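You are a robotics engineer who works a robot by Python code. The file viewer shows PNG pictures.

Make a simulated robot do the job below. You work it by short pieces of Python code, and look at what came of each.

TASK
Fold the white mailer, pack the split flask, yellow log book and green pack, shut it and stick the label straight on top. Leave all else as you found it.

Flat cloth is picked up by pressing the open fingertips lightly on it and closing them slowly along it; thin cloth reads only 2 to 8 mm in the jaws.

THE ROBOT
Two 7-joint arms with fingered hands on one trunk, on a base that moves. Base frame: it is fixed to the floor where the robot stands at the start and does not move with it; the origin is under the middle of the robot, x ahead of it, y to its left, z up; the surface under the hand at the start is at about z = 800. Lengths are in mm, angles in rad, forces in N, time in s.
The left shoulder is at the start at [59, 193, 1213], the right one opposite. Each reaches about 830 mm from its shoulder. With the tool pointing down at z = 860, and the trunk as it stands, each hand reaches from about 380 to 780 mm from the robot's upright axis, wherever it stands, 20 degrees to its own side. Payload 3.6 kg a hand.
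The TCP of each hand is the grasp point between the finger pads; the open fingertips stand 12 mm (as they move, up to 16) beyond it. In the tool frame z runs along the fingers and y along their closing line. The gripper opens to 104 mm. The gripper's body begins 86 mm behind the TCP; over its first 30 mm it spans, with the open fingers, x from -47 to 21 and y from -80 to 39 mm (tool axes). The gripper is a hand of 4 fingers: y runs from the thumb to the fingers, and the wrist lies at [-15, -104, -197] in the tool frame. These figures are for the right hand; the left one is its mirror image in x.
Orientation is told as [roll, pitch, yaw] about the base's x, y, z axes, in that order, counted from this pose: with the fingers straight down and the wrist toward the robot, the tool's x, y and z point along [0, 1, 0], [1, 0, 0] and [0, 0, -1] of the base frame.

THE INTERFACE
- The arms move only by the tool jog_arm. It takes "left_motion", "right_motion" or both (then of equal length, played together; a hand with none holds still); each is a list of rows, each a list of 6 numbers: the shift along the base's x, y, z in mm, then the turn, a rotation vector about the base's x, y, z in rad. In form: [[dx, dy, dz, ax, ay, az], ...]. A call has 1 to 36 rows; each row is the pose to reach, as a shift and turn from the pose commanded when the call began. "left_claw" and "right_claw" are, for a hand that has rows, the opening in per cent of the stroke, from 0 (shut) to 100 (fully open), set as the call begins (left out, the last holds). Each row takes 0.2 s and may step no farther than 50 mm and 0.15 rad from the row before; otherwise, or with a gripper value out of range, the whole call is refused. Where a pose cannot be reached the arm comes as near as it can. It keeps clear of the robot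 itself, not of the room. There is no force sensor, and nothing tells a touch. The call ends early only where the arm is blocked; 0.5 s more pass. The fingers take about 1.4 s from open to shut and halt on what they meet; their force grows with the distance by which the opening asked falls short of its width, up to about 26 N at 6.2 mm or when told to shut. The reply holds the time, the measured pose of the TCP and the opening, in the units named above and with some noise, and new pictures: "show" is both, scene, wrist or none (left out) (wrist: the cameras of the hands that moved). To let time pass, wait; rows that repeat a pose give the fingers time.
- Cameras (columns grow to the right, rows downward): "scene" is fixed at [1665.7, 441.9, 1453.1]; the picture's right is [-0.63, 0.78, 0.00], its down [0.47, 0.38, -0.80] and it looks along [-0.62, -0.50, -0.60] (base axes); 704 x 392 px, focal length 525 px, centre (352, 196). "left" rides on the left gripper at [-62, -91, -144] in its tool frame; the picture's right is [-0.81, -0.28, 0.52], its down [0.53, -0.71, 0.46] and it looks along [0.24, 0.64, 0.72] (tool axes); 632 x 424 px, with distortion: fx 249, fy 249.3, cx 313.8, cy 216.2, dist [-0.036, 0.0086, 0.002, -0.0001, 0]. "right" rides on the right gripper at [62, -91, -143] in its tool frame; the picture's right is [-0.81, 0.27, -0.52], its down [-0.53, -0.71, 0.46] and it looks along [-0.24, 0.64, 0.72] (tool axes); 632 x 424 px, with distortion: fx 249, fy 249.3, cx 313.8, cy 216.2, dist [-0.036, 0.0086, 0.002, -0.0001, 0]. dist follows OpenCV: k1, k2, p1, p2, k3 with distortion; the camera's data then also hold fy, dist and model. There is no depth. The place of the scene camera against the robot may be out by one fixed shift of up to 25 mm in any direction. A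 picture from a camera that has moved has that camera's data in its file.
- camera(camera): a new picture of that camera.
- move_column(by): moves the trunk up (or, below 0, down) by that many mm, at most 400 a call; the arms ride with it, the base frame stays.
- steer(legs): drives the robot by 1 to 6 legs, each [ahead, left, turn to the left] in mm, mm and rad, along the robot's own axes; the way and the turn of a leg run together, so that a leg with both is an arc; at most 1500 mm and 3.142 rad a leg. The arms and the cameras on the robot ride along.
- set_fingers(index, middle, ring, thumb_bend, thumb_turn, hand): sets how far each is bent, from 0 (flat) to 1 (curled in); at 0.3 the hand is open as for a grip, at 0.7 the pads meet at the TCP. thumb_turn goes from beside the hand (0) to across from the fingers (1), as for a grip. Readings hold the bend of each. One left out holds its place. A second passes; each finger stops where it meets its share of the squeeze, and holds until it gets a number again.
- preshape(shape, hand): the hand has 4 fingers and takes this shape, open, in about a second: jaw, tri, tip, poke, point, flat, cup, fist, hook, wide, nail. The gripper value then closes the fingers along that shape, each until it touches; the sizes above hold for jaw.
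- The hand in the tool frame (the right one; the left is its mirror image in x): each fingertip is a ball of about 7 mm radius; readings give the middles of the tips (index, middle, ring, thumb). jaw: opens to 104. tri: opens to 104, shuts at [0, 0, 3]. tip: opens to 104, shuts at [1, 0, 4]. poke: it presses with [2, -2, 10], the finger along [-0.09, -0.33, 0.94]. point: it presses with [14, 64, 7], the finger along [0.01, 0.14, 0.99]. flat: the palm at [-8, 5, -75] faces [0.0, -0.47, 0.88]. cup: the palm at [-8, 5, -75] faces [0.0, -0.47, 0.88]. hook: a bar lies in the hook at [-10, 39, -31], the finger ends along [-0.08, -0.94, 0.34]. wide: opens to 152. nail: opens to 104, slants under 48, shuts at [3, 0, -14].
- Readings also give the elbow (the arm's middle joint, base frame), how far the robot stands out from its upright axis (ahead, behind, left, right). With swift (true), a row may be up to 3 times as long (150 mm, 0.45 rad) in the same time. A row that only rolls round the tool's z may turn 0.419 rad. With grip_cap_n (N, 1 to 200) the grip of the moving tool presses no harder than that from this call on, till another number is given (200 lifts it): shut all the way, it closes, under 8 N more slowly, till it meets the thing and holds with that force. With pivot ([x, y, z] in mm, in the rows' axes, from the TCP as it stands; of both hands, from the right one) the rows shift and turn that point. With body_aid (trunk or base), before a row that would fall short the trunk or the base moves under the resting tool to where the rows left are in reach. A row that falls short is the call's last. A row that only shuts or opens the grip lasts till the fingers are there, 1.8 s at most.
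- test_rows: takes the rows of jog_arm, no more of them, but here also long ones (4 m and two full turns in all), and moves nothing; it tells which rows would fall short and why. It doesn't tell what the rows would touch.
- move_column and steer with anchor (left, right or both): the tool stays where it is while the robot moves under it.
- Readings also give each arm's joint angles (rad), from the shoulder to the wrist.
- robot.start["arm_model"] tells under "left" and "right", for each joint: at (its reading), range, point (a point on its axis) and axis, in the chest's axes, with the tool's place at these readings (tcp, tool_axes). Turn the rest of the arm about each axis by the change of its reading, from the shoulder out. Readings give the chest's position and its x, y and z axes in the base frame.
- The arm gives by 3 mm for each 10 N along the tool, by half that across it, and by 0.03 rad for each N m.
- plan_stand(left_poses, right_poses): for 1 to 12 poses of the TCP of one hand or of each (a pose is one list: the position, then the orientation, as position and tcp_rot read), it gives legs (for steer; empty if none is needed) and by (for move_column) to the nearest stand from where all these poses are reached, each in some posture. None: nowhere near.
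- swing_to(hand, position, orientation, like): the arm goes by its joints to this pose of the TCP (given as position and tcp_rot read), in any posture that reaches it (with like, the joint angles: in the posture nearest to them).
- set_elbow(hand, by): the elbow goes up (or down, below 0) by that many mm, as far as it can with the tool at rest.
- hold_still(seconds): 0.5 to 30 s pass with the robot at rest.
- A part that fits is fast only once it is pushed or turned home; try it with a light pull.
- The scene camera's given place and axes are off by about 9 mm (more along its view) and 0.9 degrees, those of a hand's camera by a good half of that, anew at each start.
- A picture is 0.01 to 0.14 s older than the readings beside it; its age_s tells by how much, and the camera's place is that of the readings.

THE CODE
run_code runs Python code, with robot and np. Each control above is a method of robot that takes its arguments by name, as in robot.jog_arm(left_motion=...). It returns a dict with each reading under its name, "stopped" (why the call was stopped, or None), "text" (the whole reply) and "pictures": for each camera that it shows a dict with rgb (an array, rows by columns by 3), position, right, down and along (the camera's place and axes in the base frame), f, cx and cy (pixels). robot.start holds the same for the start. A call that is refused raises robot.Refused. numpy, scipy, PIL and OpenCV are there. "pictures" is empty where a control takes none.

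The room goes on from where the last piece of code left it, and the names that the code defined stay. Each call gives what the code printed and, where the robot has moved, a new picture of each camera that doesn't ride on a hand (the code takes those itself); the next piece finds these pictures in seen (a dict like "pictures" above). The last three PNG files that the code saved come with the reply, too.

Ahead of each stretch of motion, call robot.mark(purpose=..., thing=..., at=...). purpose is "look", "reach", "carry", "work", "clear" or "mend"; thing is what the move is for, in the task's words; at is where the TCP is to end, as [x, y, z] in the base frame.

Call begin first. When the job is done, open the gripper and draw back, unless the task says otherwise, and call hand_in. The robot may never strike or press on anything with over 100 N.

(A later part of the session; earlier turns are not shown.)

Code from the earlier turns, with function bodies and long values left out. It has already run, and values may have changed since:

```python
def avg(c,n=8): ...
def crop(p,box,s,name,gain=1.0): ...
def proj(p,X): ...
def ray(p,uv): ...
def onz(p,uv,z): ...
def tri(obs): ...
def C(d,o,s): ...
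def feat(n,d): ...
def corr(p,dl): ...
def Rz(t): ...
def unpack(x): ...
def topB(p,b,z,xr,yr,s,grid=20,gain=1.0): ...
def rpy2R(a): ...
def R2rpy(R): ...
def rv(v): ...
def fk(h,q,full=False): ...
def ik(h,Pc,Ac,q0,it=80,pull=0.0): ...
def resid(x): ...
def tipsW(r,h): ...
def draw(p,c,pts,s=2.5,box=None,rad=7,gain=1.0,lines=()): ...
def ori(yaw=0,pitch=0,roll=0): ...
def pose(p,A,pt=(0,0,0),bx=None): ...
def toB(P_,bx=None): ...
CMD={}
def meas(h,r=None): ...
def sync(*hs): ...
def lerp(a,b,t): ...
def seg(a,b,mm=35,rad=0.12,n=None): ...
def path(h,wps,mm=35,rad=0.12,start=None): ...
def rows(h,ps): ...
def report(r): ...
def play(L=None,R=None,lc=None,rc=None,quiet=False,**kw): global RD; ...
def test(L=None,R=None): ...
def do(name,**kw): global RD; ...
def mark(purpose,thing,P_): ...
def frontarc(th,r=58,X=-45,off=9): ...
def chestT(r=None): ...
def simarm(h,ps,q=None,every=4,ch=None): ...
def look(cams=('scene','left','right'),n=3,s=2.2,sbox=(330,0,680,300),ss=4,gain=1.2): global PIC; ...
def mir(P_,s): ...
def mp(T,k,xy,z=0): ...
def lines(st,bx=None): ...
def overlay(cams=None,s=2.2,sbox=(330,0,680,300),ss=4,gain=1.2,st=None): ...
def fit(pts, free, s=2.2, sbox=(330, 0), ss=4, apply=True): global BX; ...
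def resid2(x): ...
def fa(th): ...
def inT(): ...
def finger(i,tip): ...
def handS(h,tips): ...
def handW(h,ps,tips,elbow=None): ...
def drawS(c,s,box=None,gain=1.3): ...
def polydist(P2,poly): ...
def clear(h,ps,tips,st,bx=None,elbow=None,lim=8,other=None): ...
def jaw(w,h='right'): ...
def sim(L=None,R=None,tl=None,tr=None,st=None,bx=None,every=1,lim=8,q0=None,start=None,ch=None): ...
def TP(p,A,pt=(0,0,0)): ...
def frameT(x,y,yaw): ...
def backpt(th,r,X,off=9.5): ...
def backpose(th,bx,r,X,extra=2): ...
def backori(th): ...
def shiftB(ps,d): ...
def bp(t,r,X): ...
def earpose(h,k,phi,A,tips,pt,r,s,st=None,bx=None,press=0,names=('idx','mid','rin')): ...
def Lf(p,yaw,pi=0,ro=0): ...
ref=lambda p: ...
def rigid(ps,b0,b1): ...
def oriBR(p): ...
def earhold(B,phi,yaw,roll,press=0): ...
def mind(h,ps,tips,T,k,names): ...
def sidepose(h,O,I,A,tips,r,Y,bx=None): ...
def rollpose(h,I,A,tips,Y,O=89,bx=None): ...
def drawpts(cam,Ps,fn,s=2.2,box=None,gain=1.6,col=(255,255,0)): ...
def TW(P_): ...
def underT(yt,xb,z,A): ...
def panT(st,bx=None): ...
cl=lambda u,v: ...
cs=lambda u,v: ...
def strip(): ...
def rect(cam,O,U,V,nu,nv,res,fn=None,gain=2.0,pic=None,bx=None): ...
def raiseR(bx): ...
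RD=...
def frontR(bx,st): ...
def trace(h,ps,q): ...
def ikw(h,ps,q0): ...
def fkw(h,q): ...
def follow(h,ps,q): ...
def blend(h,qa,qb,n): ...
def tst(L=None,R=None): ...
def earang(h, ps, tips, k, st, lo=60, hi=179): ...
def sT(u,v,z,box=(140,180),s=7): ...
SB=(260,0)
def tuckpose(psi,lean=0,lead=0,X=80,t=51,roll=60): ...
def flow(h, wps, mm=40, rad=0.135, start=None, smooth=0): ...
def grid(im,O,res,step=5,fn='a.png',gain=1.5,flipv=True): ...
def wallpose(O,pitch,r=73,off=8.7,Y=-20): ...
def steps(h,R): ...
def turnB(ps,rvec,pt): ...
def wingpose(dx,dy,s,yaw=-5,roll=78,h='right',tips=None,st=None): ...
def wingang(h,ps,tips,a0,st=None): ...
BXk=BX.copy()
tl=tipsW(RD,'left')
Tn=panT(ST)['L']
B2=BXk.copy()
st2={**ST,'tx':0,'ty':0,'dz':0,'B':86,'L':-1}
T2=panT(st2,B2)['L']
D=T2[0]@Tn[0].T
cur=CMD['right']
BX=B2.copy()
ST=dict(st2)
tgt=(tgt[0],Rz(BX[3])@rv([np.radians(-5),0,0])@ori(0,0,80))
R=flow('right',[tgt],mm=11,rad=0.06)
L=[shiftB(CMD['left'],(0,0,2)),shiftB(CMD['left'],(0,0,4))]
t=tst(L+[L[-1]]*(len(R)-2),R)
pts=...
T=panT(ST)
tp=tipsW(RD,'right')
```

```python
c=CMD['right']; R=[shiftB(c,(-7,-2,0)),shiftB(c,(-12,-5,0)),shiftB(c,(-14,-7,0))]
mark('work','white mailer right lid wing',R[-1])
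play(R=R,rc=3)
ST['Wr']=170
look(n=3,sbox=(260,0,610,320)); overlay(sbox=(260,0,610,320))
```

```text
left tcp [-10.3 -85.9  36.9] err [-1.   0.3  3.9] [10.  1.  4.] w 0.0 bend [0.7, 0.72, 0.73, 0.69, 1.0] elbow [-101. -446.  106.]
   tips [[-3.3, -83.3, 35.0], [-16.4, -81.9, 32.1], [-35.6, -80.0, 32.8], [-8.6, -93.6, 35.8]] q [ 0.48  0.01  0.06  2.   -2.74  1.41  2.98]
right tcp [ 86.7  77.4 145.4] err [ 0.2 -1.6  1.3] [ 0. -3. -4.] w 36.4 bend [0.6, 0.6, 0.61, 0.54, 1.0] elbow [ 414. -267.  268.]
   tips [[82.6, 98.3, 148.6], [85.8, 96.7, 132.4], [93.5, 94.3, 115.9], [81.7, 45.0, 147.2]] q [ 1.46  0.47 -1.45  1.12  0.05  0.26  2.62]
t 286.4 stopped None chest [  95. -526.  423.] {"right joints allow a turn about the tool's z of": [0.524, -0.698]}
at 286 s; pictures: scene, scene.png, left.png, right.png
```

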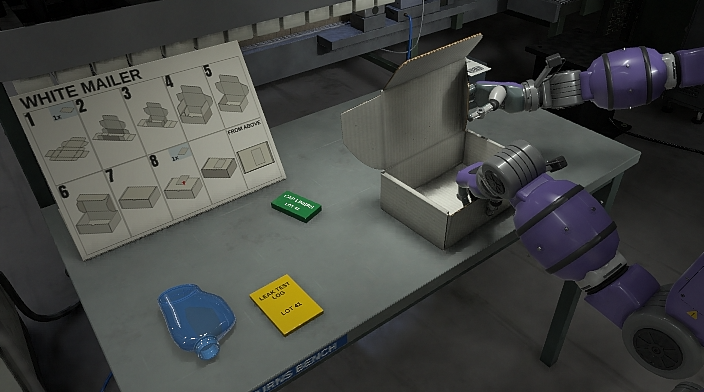

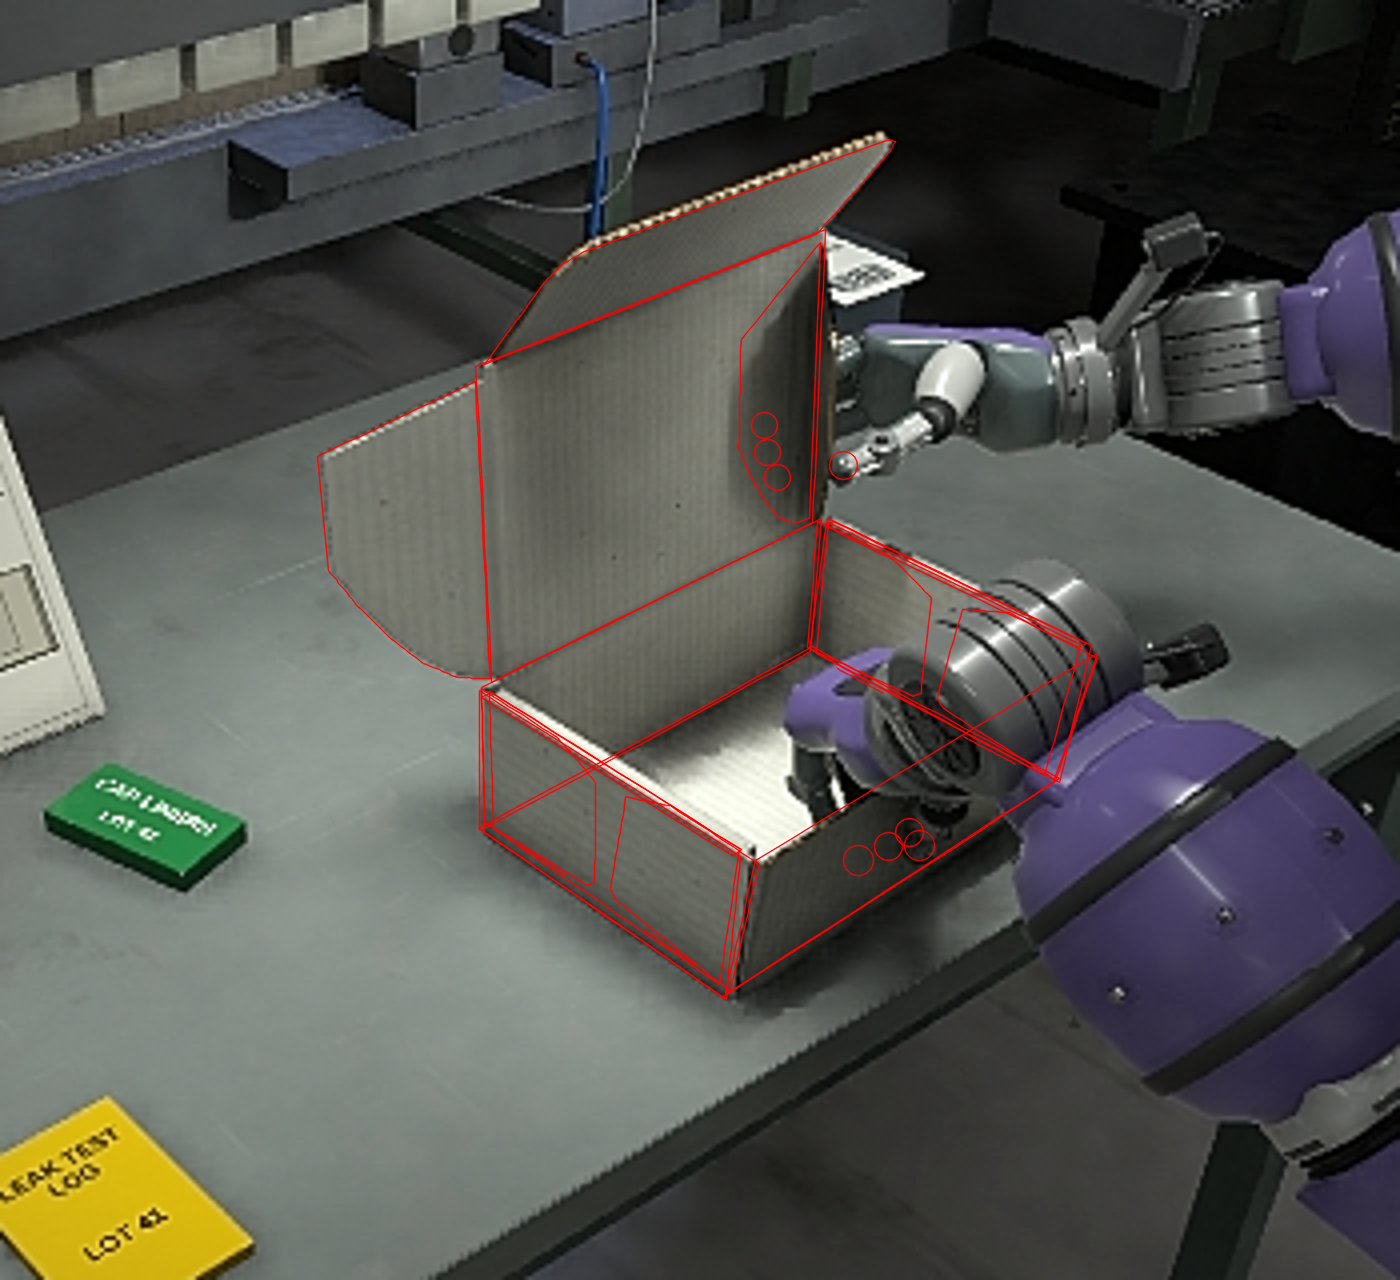

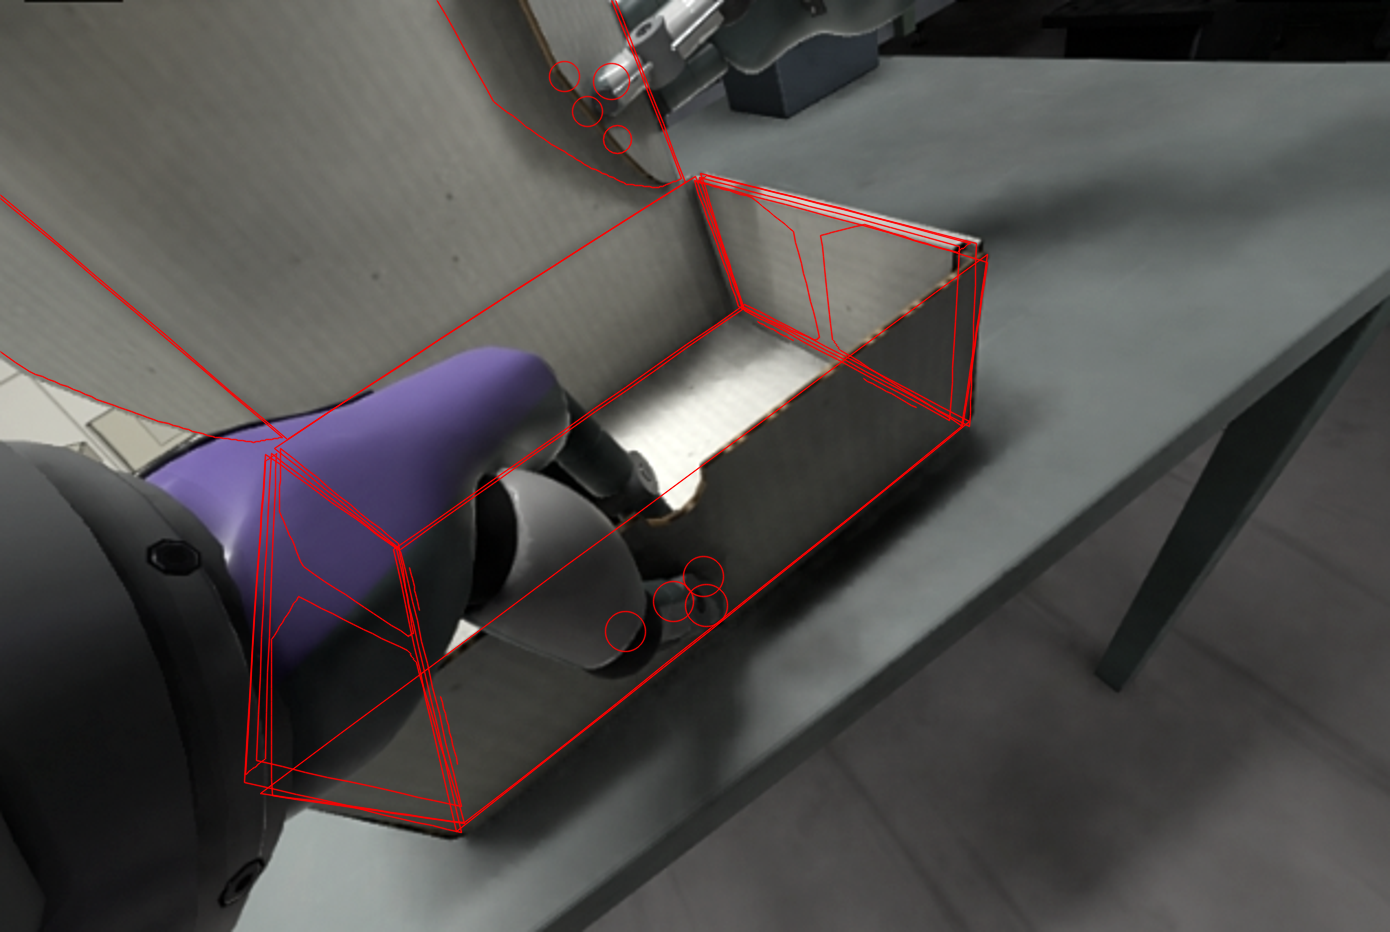

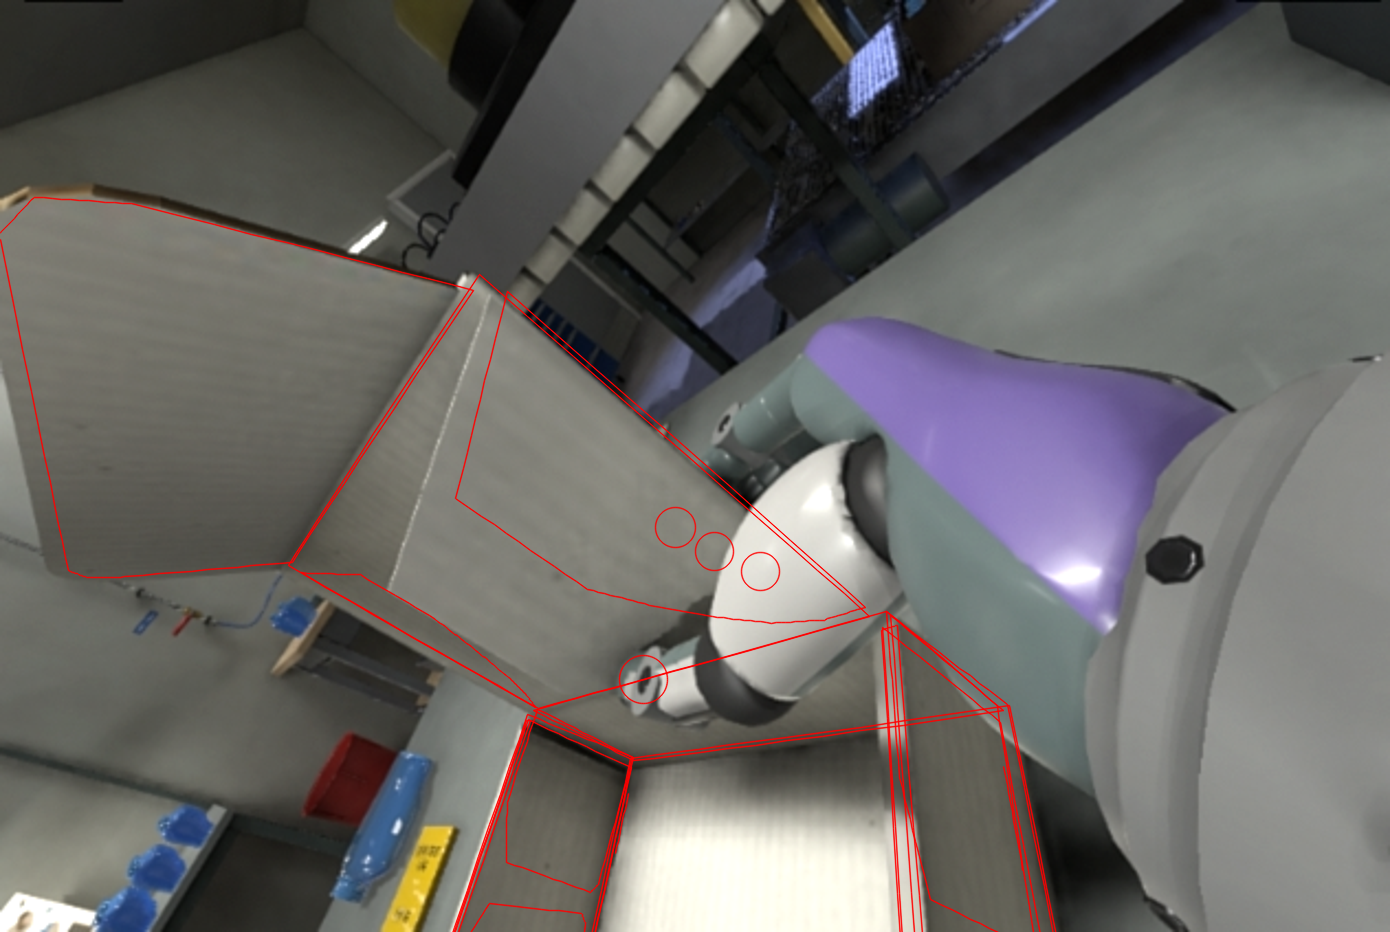

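```python
do('set_fingers',index=0.66,middle=0.66,ring=0.66,thumb_bend=0.84,hand='right')
look(n=3,sbox=(260,0,610,320)); overlay(sbox=(260,0,610,320))
```

```text
left tcp [-10.6 -86.1  37. ] err [-1.3  0.1  4. ] [10.  1.  4.] w 0.0 bend [0.7, 0.72, 0.73, 0.7, 1.0] elbow [-101. -449.  102.]
   tips [[-1.5, -83.8, 35.2], [-19.3, -82.7, 31.3], [-37.9, -81.4, 32.4], [-7.2, -94.4, 34.8]] q [ 0.48  0.01  0.06  2.   -2.74  1.41  2.98]
right tcp [ 86.6  76.4 144.2] err [ 0.1 -2.6  0.1] [ 3. -0. -2.] w 14.9 bend [0.67, 0.64, 0.63, 0.67, 1.0] elbow [ 413. -269.  271.]
   tips [[82.8, 88.5, 147.9], [85.4, 91.0, 131.1], [91.0, 89.9, 115.5], [82.2, 59.0, 146.0]] q [ 1.46  0.47 -1.45  1.13  0.05  0.26  2.61]
t 287.7 stopped None chest [  95. -526.  423.] {}
at 288 s; pictures: scene, scene.png, left.png, right.png
```

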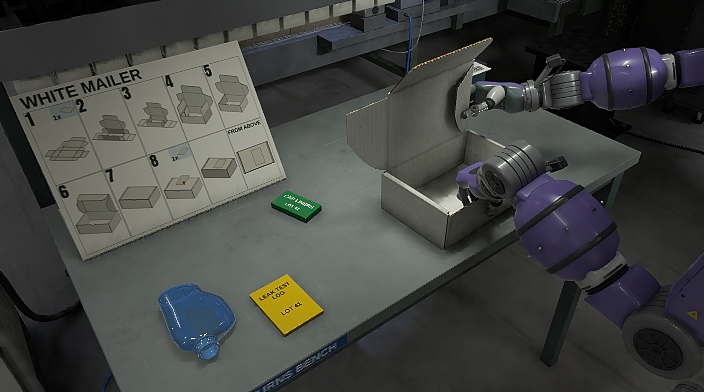

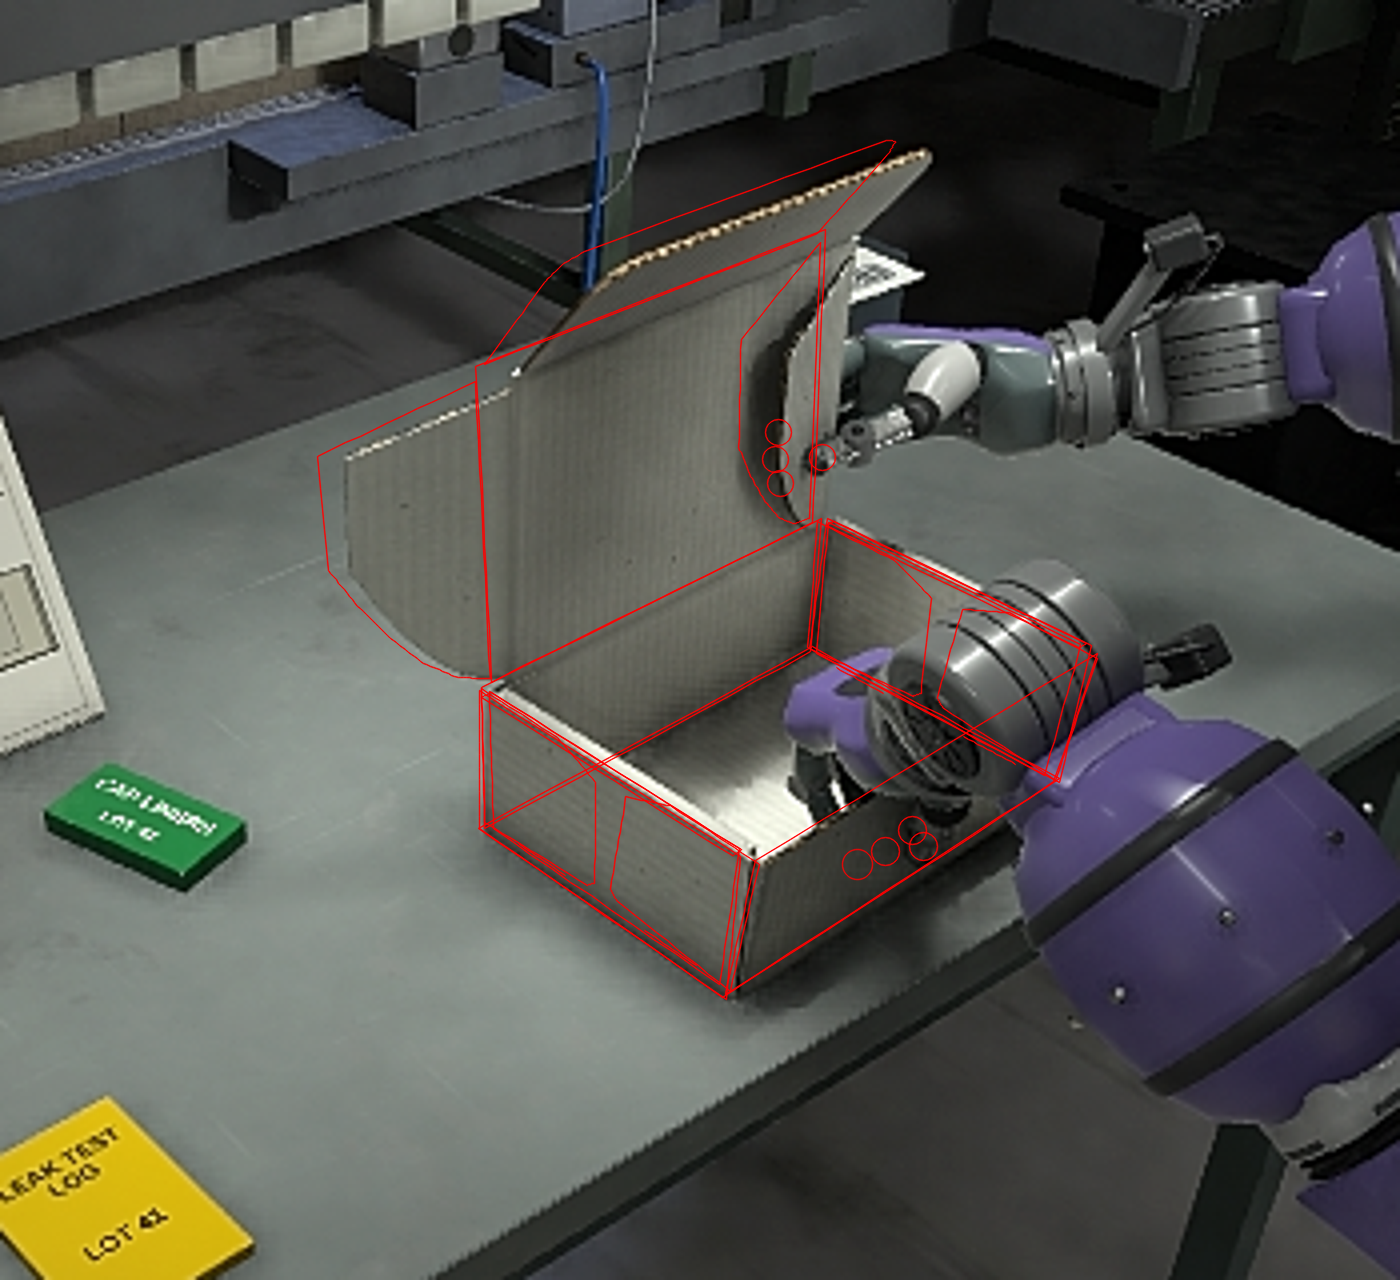

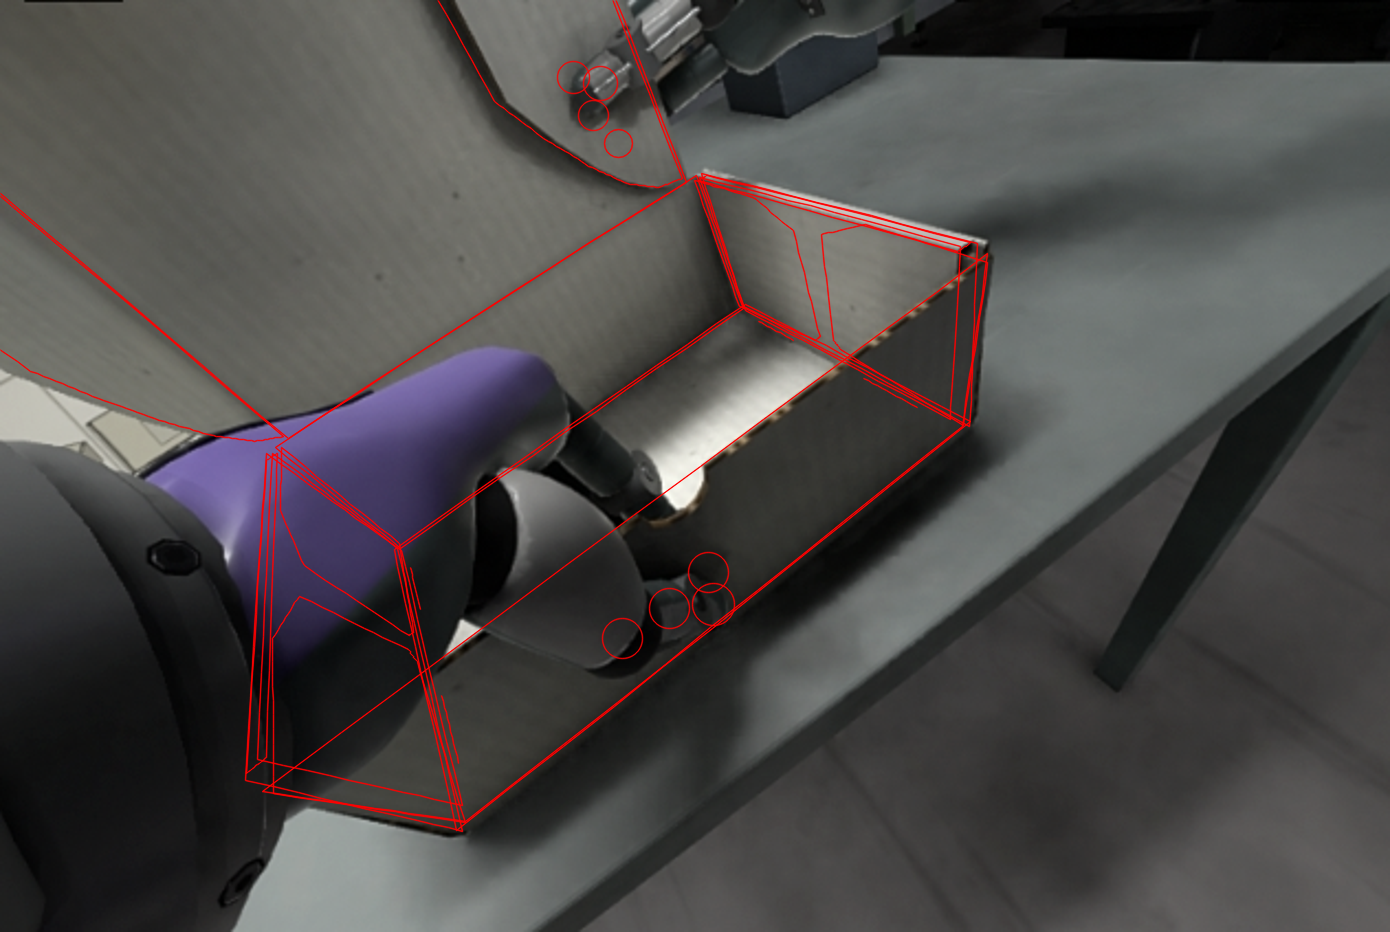

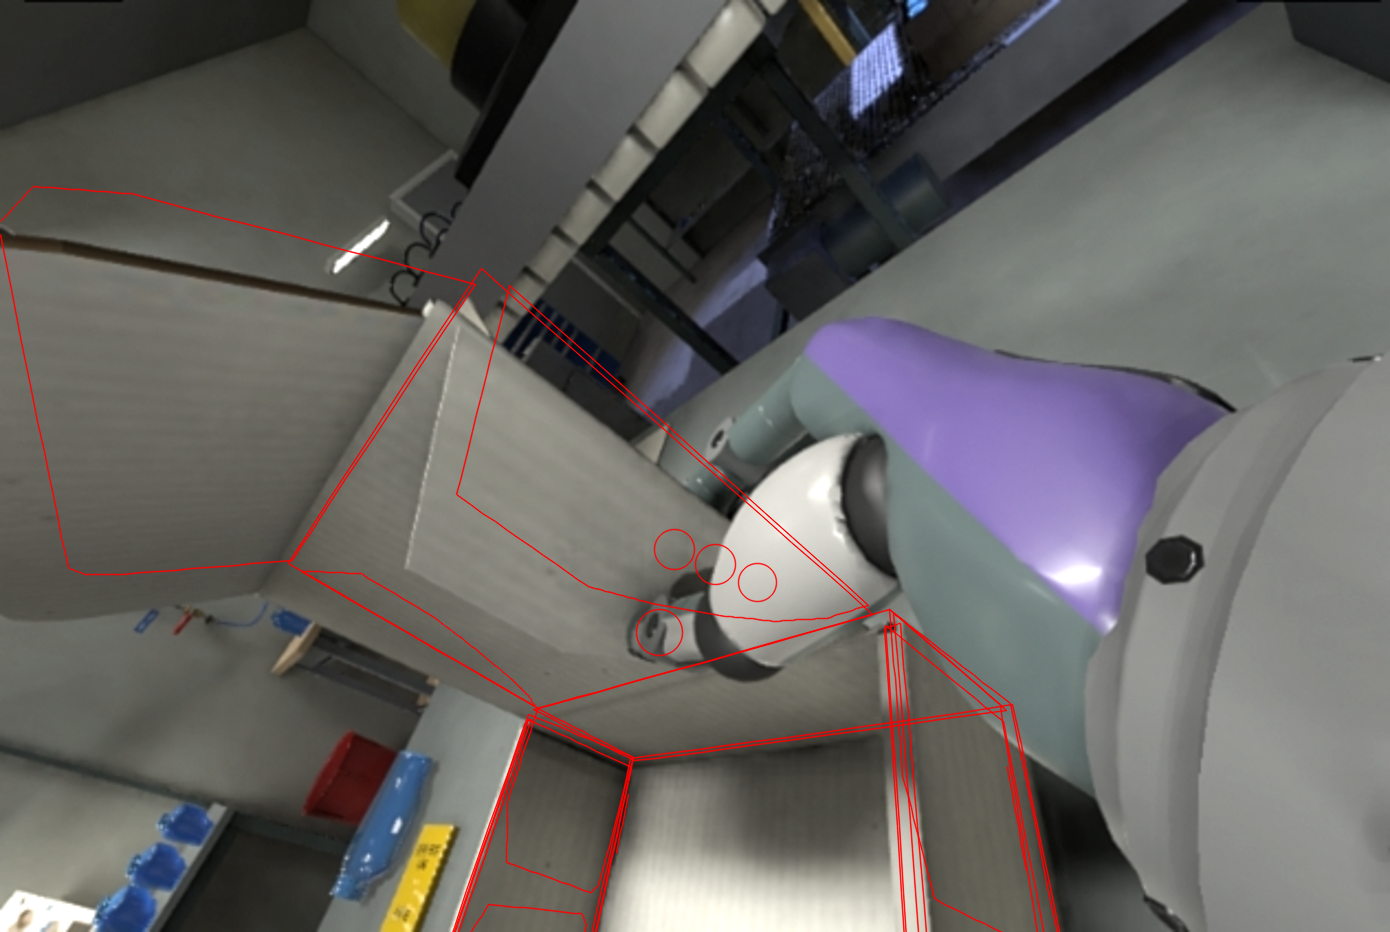

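```python
pts=[('scene','L',(-116.5,325),(515,375)),('scene','L',(116.5,325),(856,238)),('scene','Wl',(-189.1,291.9),(346,460)),('scene','Wr',(189.1,291.9),(786,355)),('scene','base',(-126.3,-82),(732,995)),('scene','base',(-126.3,82),(485,828)),
('left','Or',(210,-83),(985,244)),('left','base',(126.3,-82),(972,424)),('left','base',(-126.3,-82),(460,831)),('left','Wr',(189.1,235.4),(505,100)),
('right','Wr',(189.1,291.9),(408,568)),('right','Wr',(189.1,235.4),(540,650)),('right','Wr',(116.5,318),(460,322)),('right','L',(116.5,325),(432,302)),('right','L',(-116.5,325),(260,592))]
fit(pts,['x','y','yaw','L','Wr'],sbox=SB); inT()
T=panT(ST); tp=tipsW(RD,'right')
for k in ('L','Wr'): print(k,((tp-T[k][1])@T[k][0]).round(1).tolist())
```

```text
{'x': 0.4, 'y': -2.4, 'yaw': 0.1, 'L': 3.8, 'Wr': 158.3} res [ 2.4  0.3  1.6  2.2  1.6  0.8  0.3  1.6  2.3  7.4  5.3 17.   7.1  5.7  2. ]
box in table frame [-126.5   21.4    0. ] 2.8
L [[82.5, 228.8, -5.8], [85.0, 211.9, -8.2], [90.7, 196.3, -6.9], [81.9, 227.1, 23.7]]
Wr [[146.4, 228.8, 15.6], [143.2, 211.9, 16.9], [138.4, 196.3, 13.6], [157.9, 227.1, -11.6]]
at 288 s; pictures: none, as the robot has not moved
```

```python
do('set_fingers',index=0.76,middle=0.76,ring=0.76,thumb_bend=0.84,hand='right')
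look(n=3,sbox=(260,0,610,320))
```

```text
left tcp [ -9.6 -84.9  36.9] err [ 0.2 -1.1  3.9] [ 7. -2.  1.] w 0.0 bend [0.7, 0.72, 0.73, 0.7, 1.0] elbow [-102. -448.  103.]
   tips [[-0.6, -82.6, 35.1], [-18.4, -81.4, 31.2], [-36.9, -80.0, 32.2], [-6.6, -94.0, 34.7]] q [ 0.48  0.01  0.06  2.01 -2.74  1.42  2.98]
right tcp [ 87.   79.6 144.4] err [ 0.8 -1.8  0.3] [10. -1. -2.] w 2.6 bend [0.72, 0.71, 0.71, 0.66, 1.0] elbow [ 415. -268.  268.]
   tips [[85.8, 85.3, 149.6], [89.5, 84.1, 131.6], [94.9, 82.8, 117.1], [83.0, 67.5, 147.0]] q [ 1.46  0.47 -1.44  1.12  0.05  0.27  2.61]
t 288.6 stopped None chest [  94. -524.  423.] {}
at 289 s; pictures: scene, scene.png, left.png, right.png
```

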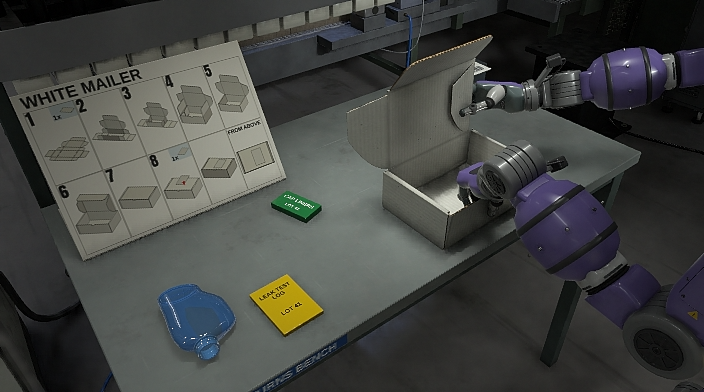

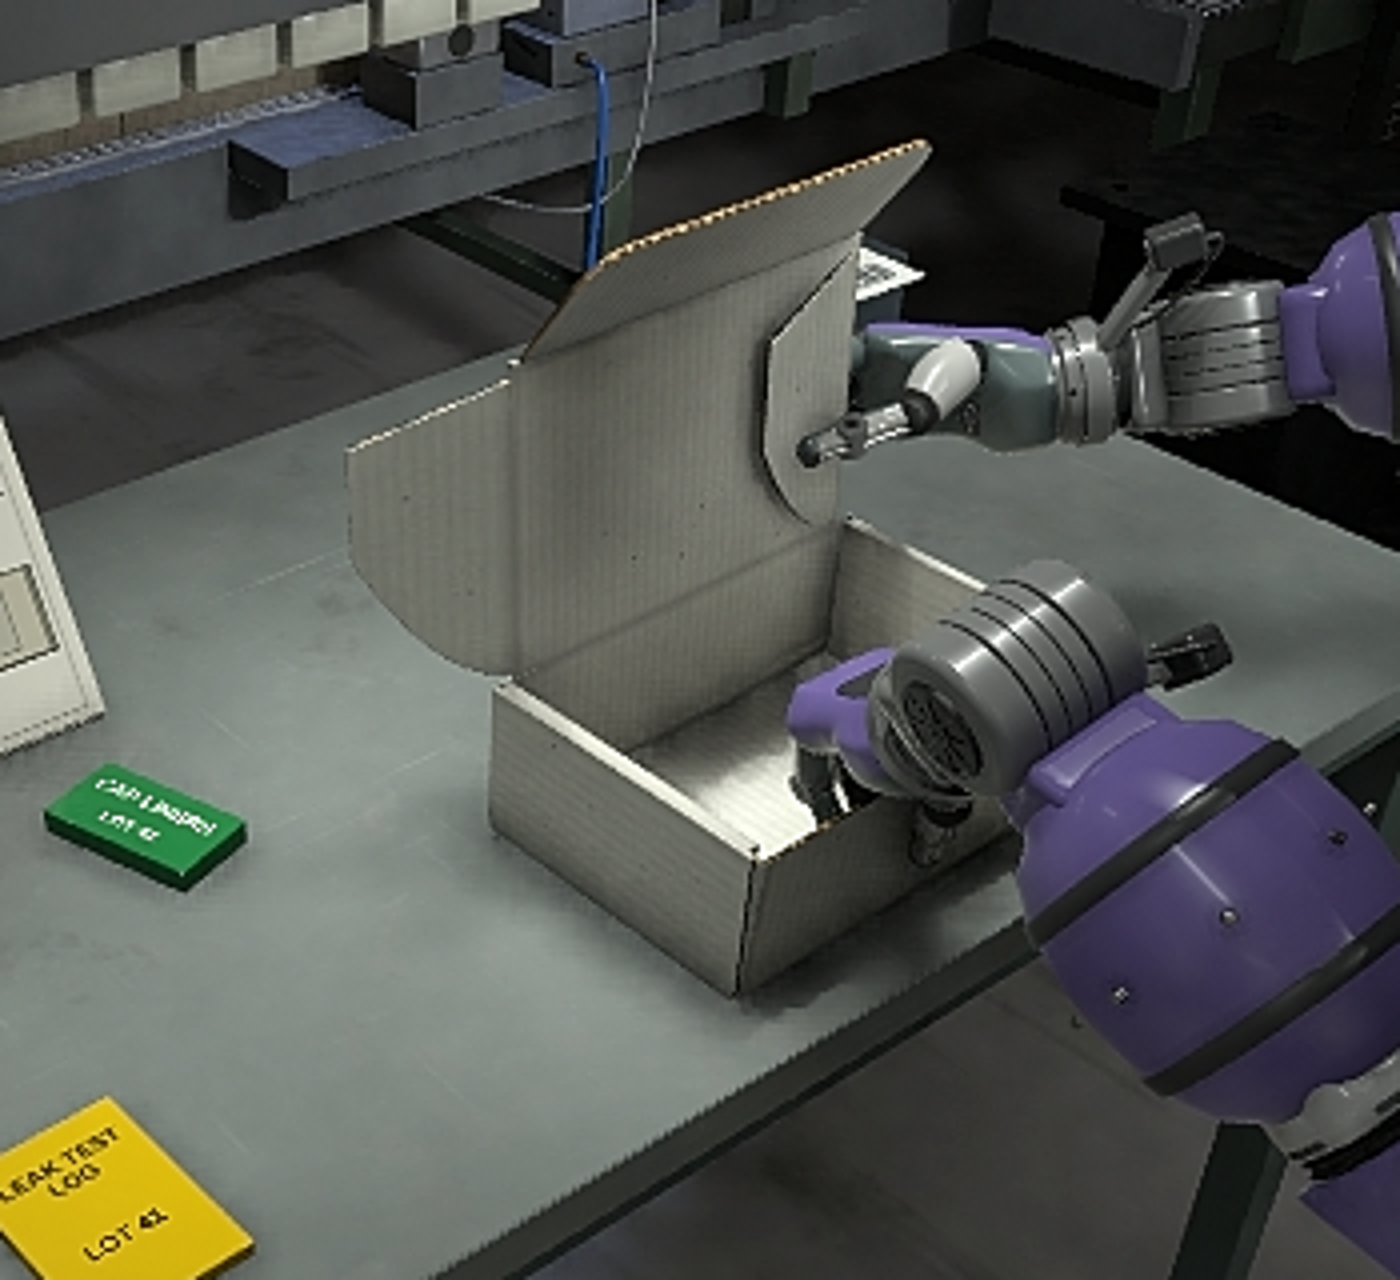

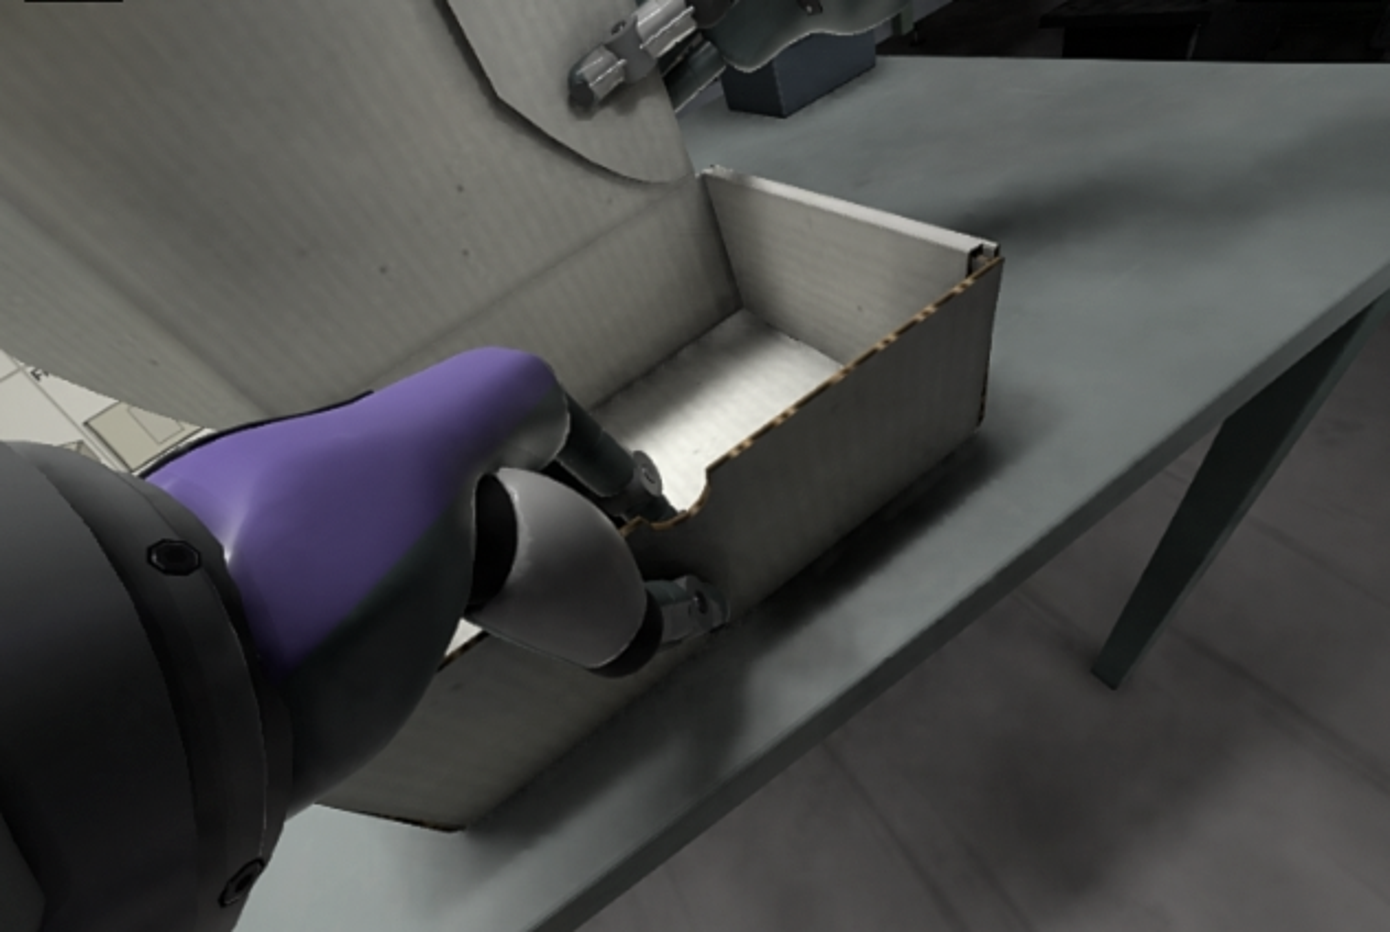

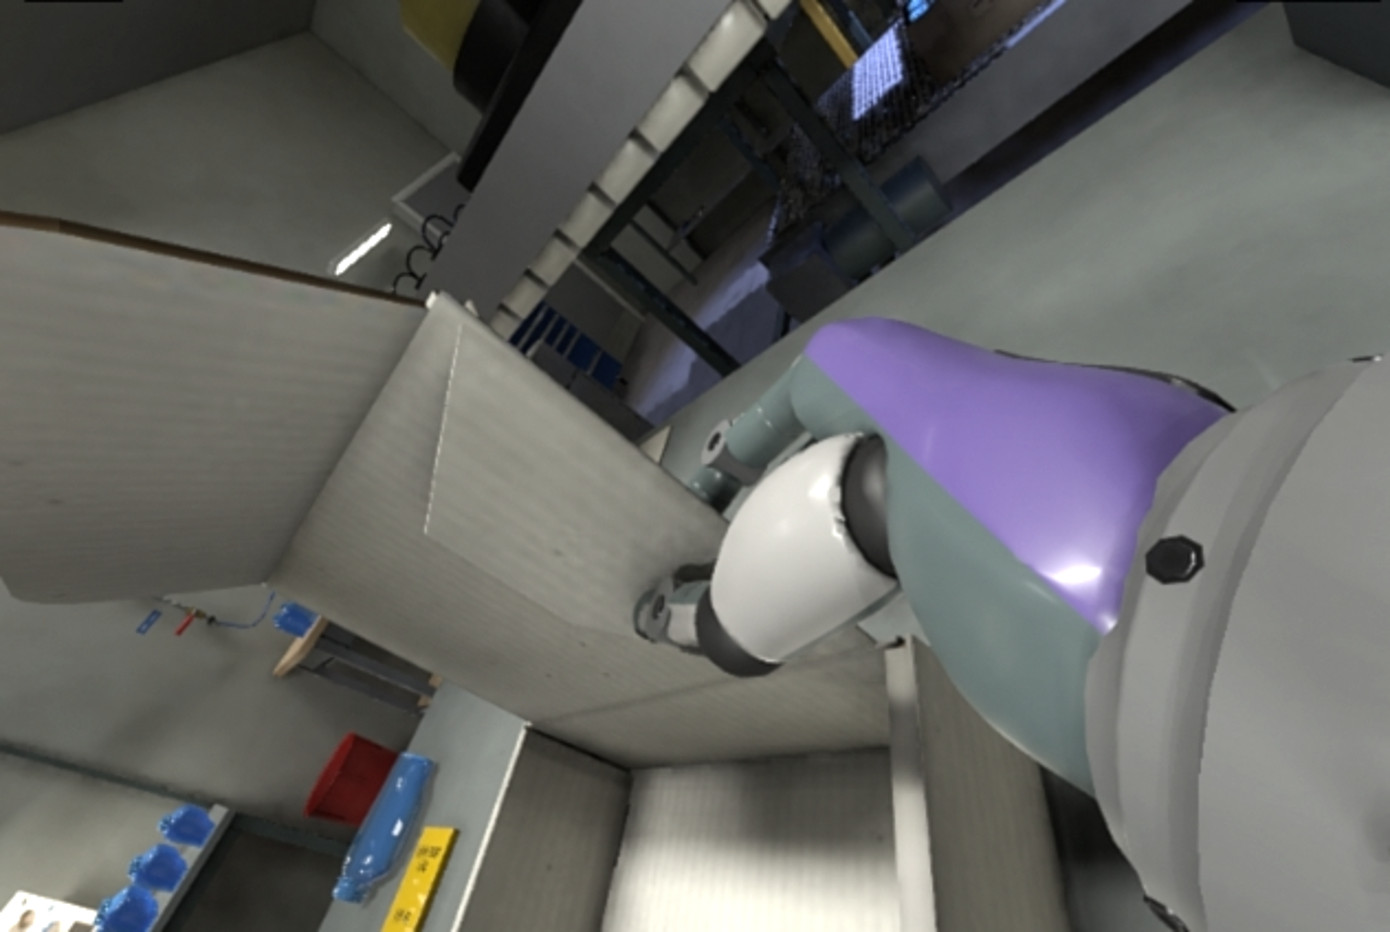

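```python
ST.update(L=-1,B=86,Wr=100)
c=CMD['right']
R=[shiftB(c,(1,1,-2)),shiftB(c,(4,2,-2)),shiftB(c,(10,2,-2)),shiftB(c,(19,1,-2)),shiftB(c,(29,0,-2)),shiftB(c,(39,-1,-2)),shiftB(c,(50,-2,-2)),shiftB(c,(66,-5,0))]
print(tst(R=R))
mark('work','white mailer right lid wing',c)
do('hold_still',seconds=1.5)
mark('clear','white mailer right lid wing',R[-1])
play(R=R,rc=45)
look(n=3,sbox=(260,0,610,320)); overlay(sbox=(260,0,610,320))
```

```text
every row is in reach
left tcp [ -9.5 -84.9  37. ] err [ 0.3 -1.1  4. ] [ 7. -2. -0.] w 0.0 bend [0.7, 0.72, 0.73, 0.7, 1.0] elbow [-103. -444.  104.]
   tips [[-1.9, -82.6, 35.1], [-18.2, -81.5, 31.3], [-36.8, -80.1, 32.3], [-6.5, -94.1, 34.8]] q [ 0.48  0.01  0.06  2.01 -2.74  1.42  2.98]
right tcp [ 87.1  79.5 144.2] err [ 1.  -1.9  0.1] [10. -1. -0.] w 2.6 bend [0.72, 0.71, 0.71, 0.66, 1.0] elbow [ 415. -268.  268.]
   tips [[86.0, 84.4, 147.0], [89.0, 84.8, 135.4], [95.0, 82.8, 116.9], [83.1, 67.4, 146.8]] q [ 1.46  0.47 -1.44  1.12  0.05  0.27  2.61]
t 290.1 stopped None chest [  94. -524.  423.] {}
left tcp [ -9.5 -84.7  37. ] err [ 0.2 -0.8  4. ] [ 7. -2. -0.] w 0.0 bend [0.7, 0.72, 0.73, 0.7, 1.0] elbow [-103. -444.  104.]
   tips [[-2.0, -82.3, 35.1], [-18.3, -81.2, 31.3], [-36.9, -79.8, 32.3], [-6.5, -93.8, 34.8]] q [ 0.48  0.01  0.06  2.   -2.74  1.42  2.98]
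right tcp [151.3  75.  142.1] err [-0.9 -1.4 -2. ] [ 1. -4. -2.] w 47.3 bend [0.52, 0.52, 0.52, 0.51, 1.0] elbow [ 452. -285.  279.]
   tips [[147.7, 105.2, 145.3], [150.9, 104.6, 128.5], [158.0, 102.8, 111.8], [146.8, 43.6, 144.3]] q [ 1.47  0.6  -1.46  1.14  0.06  0.37  2.62]
t 292.1 stopped None chest [  94. -524.  423.] {"right joints allow a turn about the tool's z of": [0.524, -0.698]}
at 292 s; pictures: scene, scene.png, left.png, right.png
```

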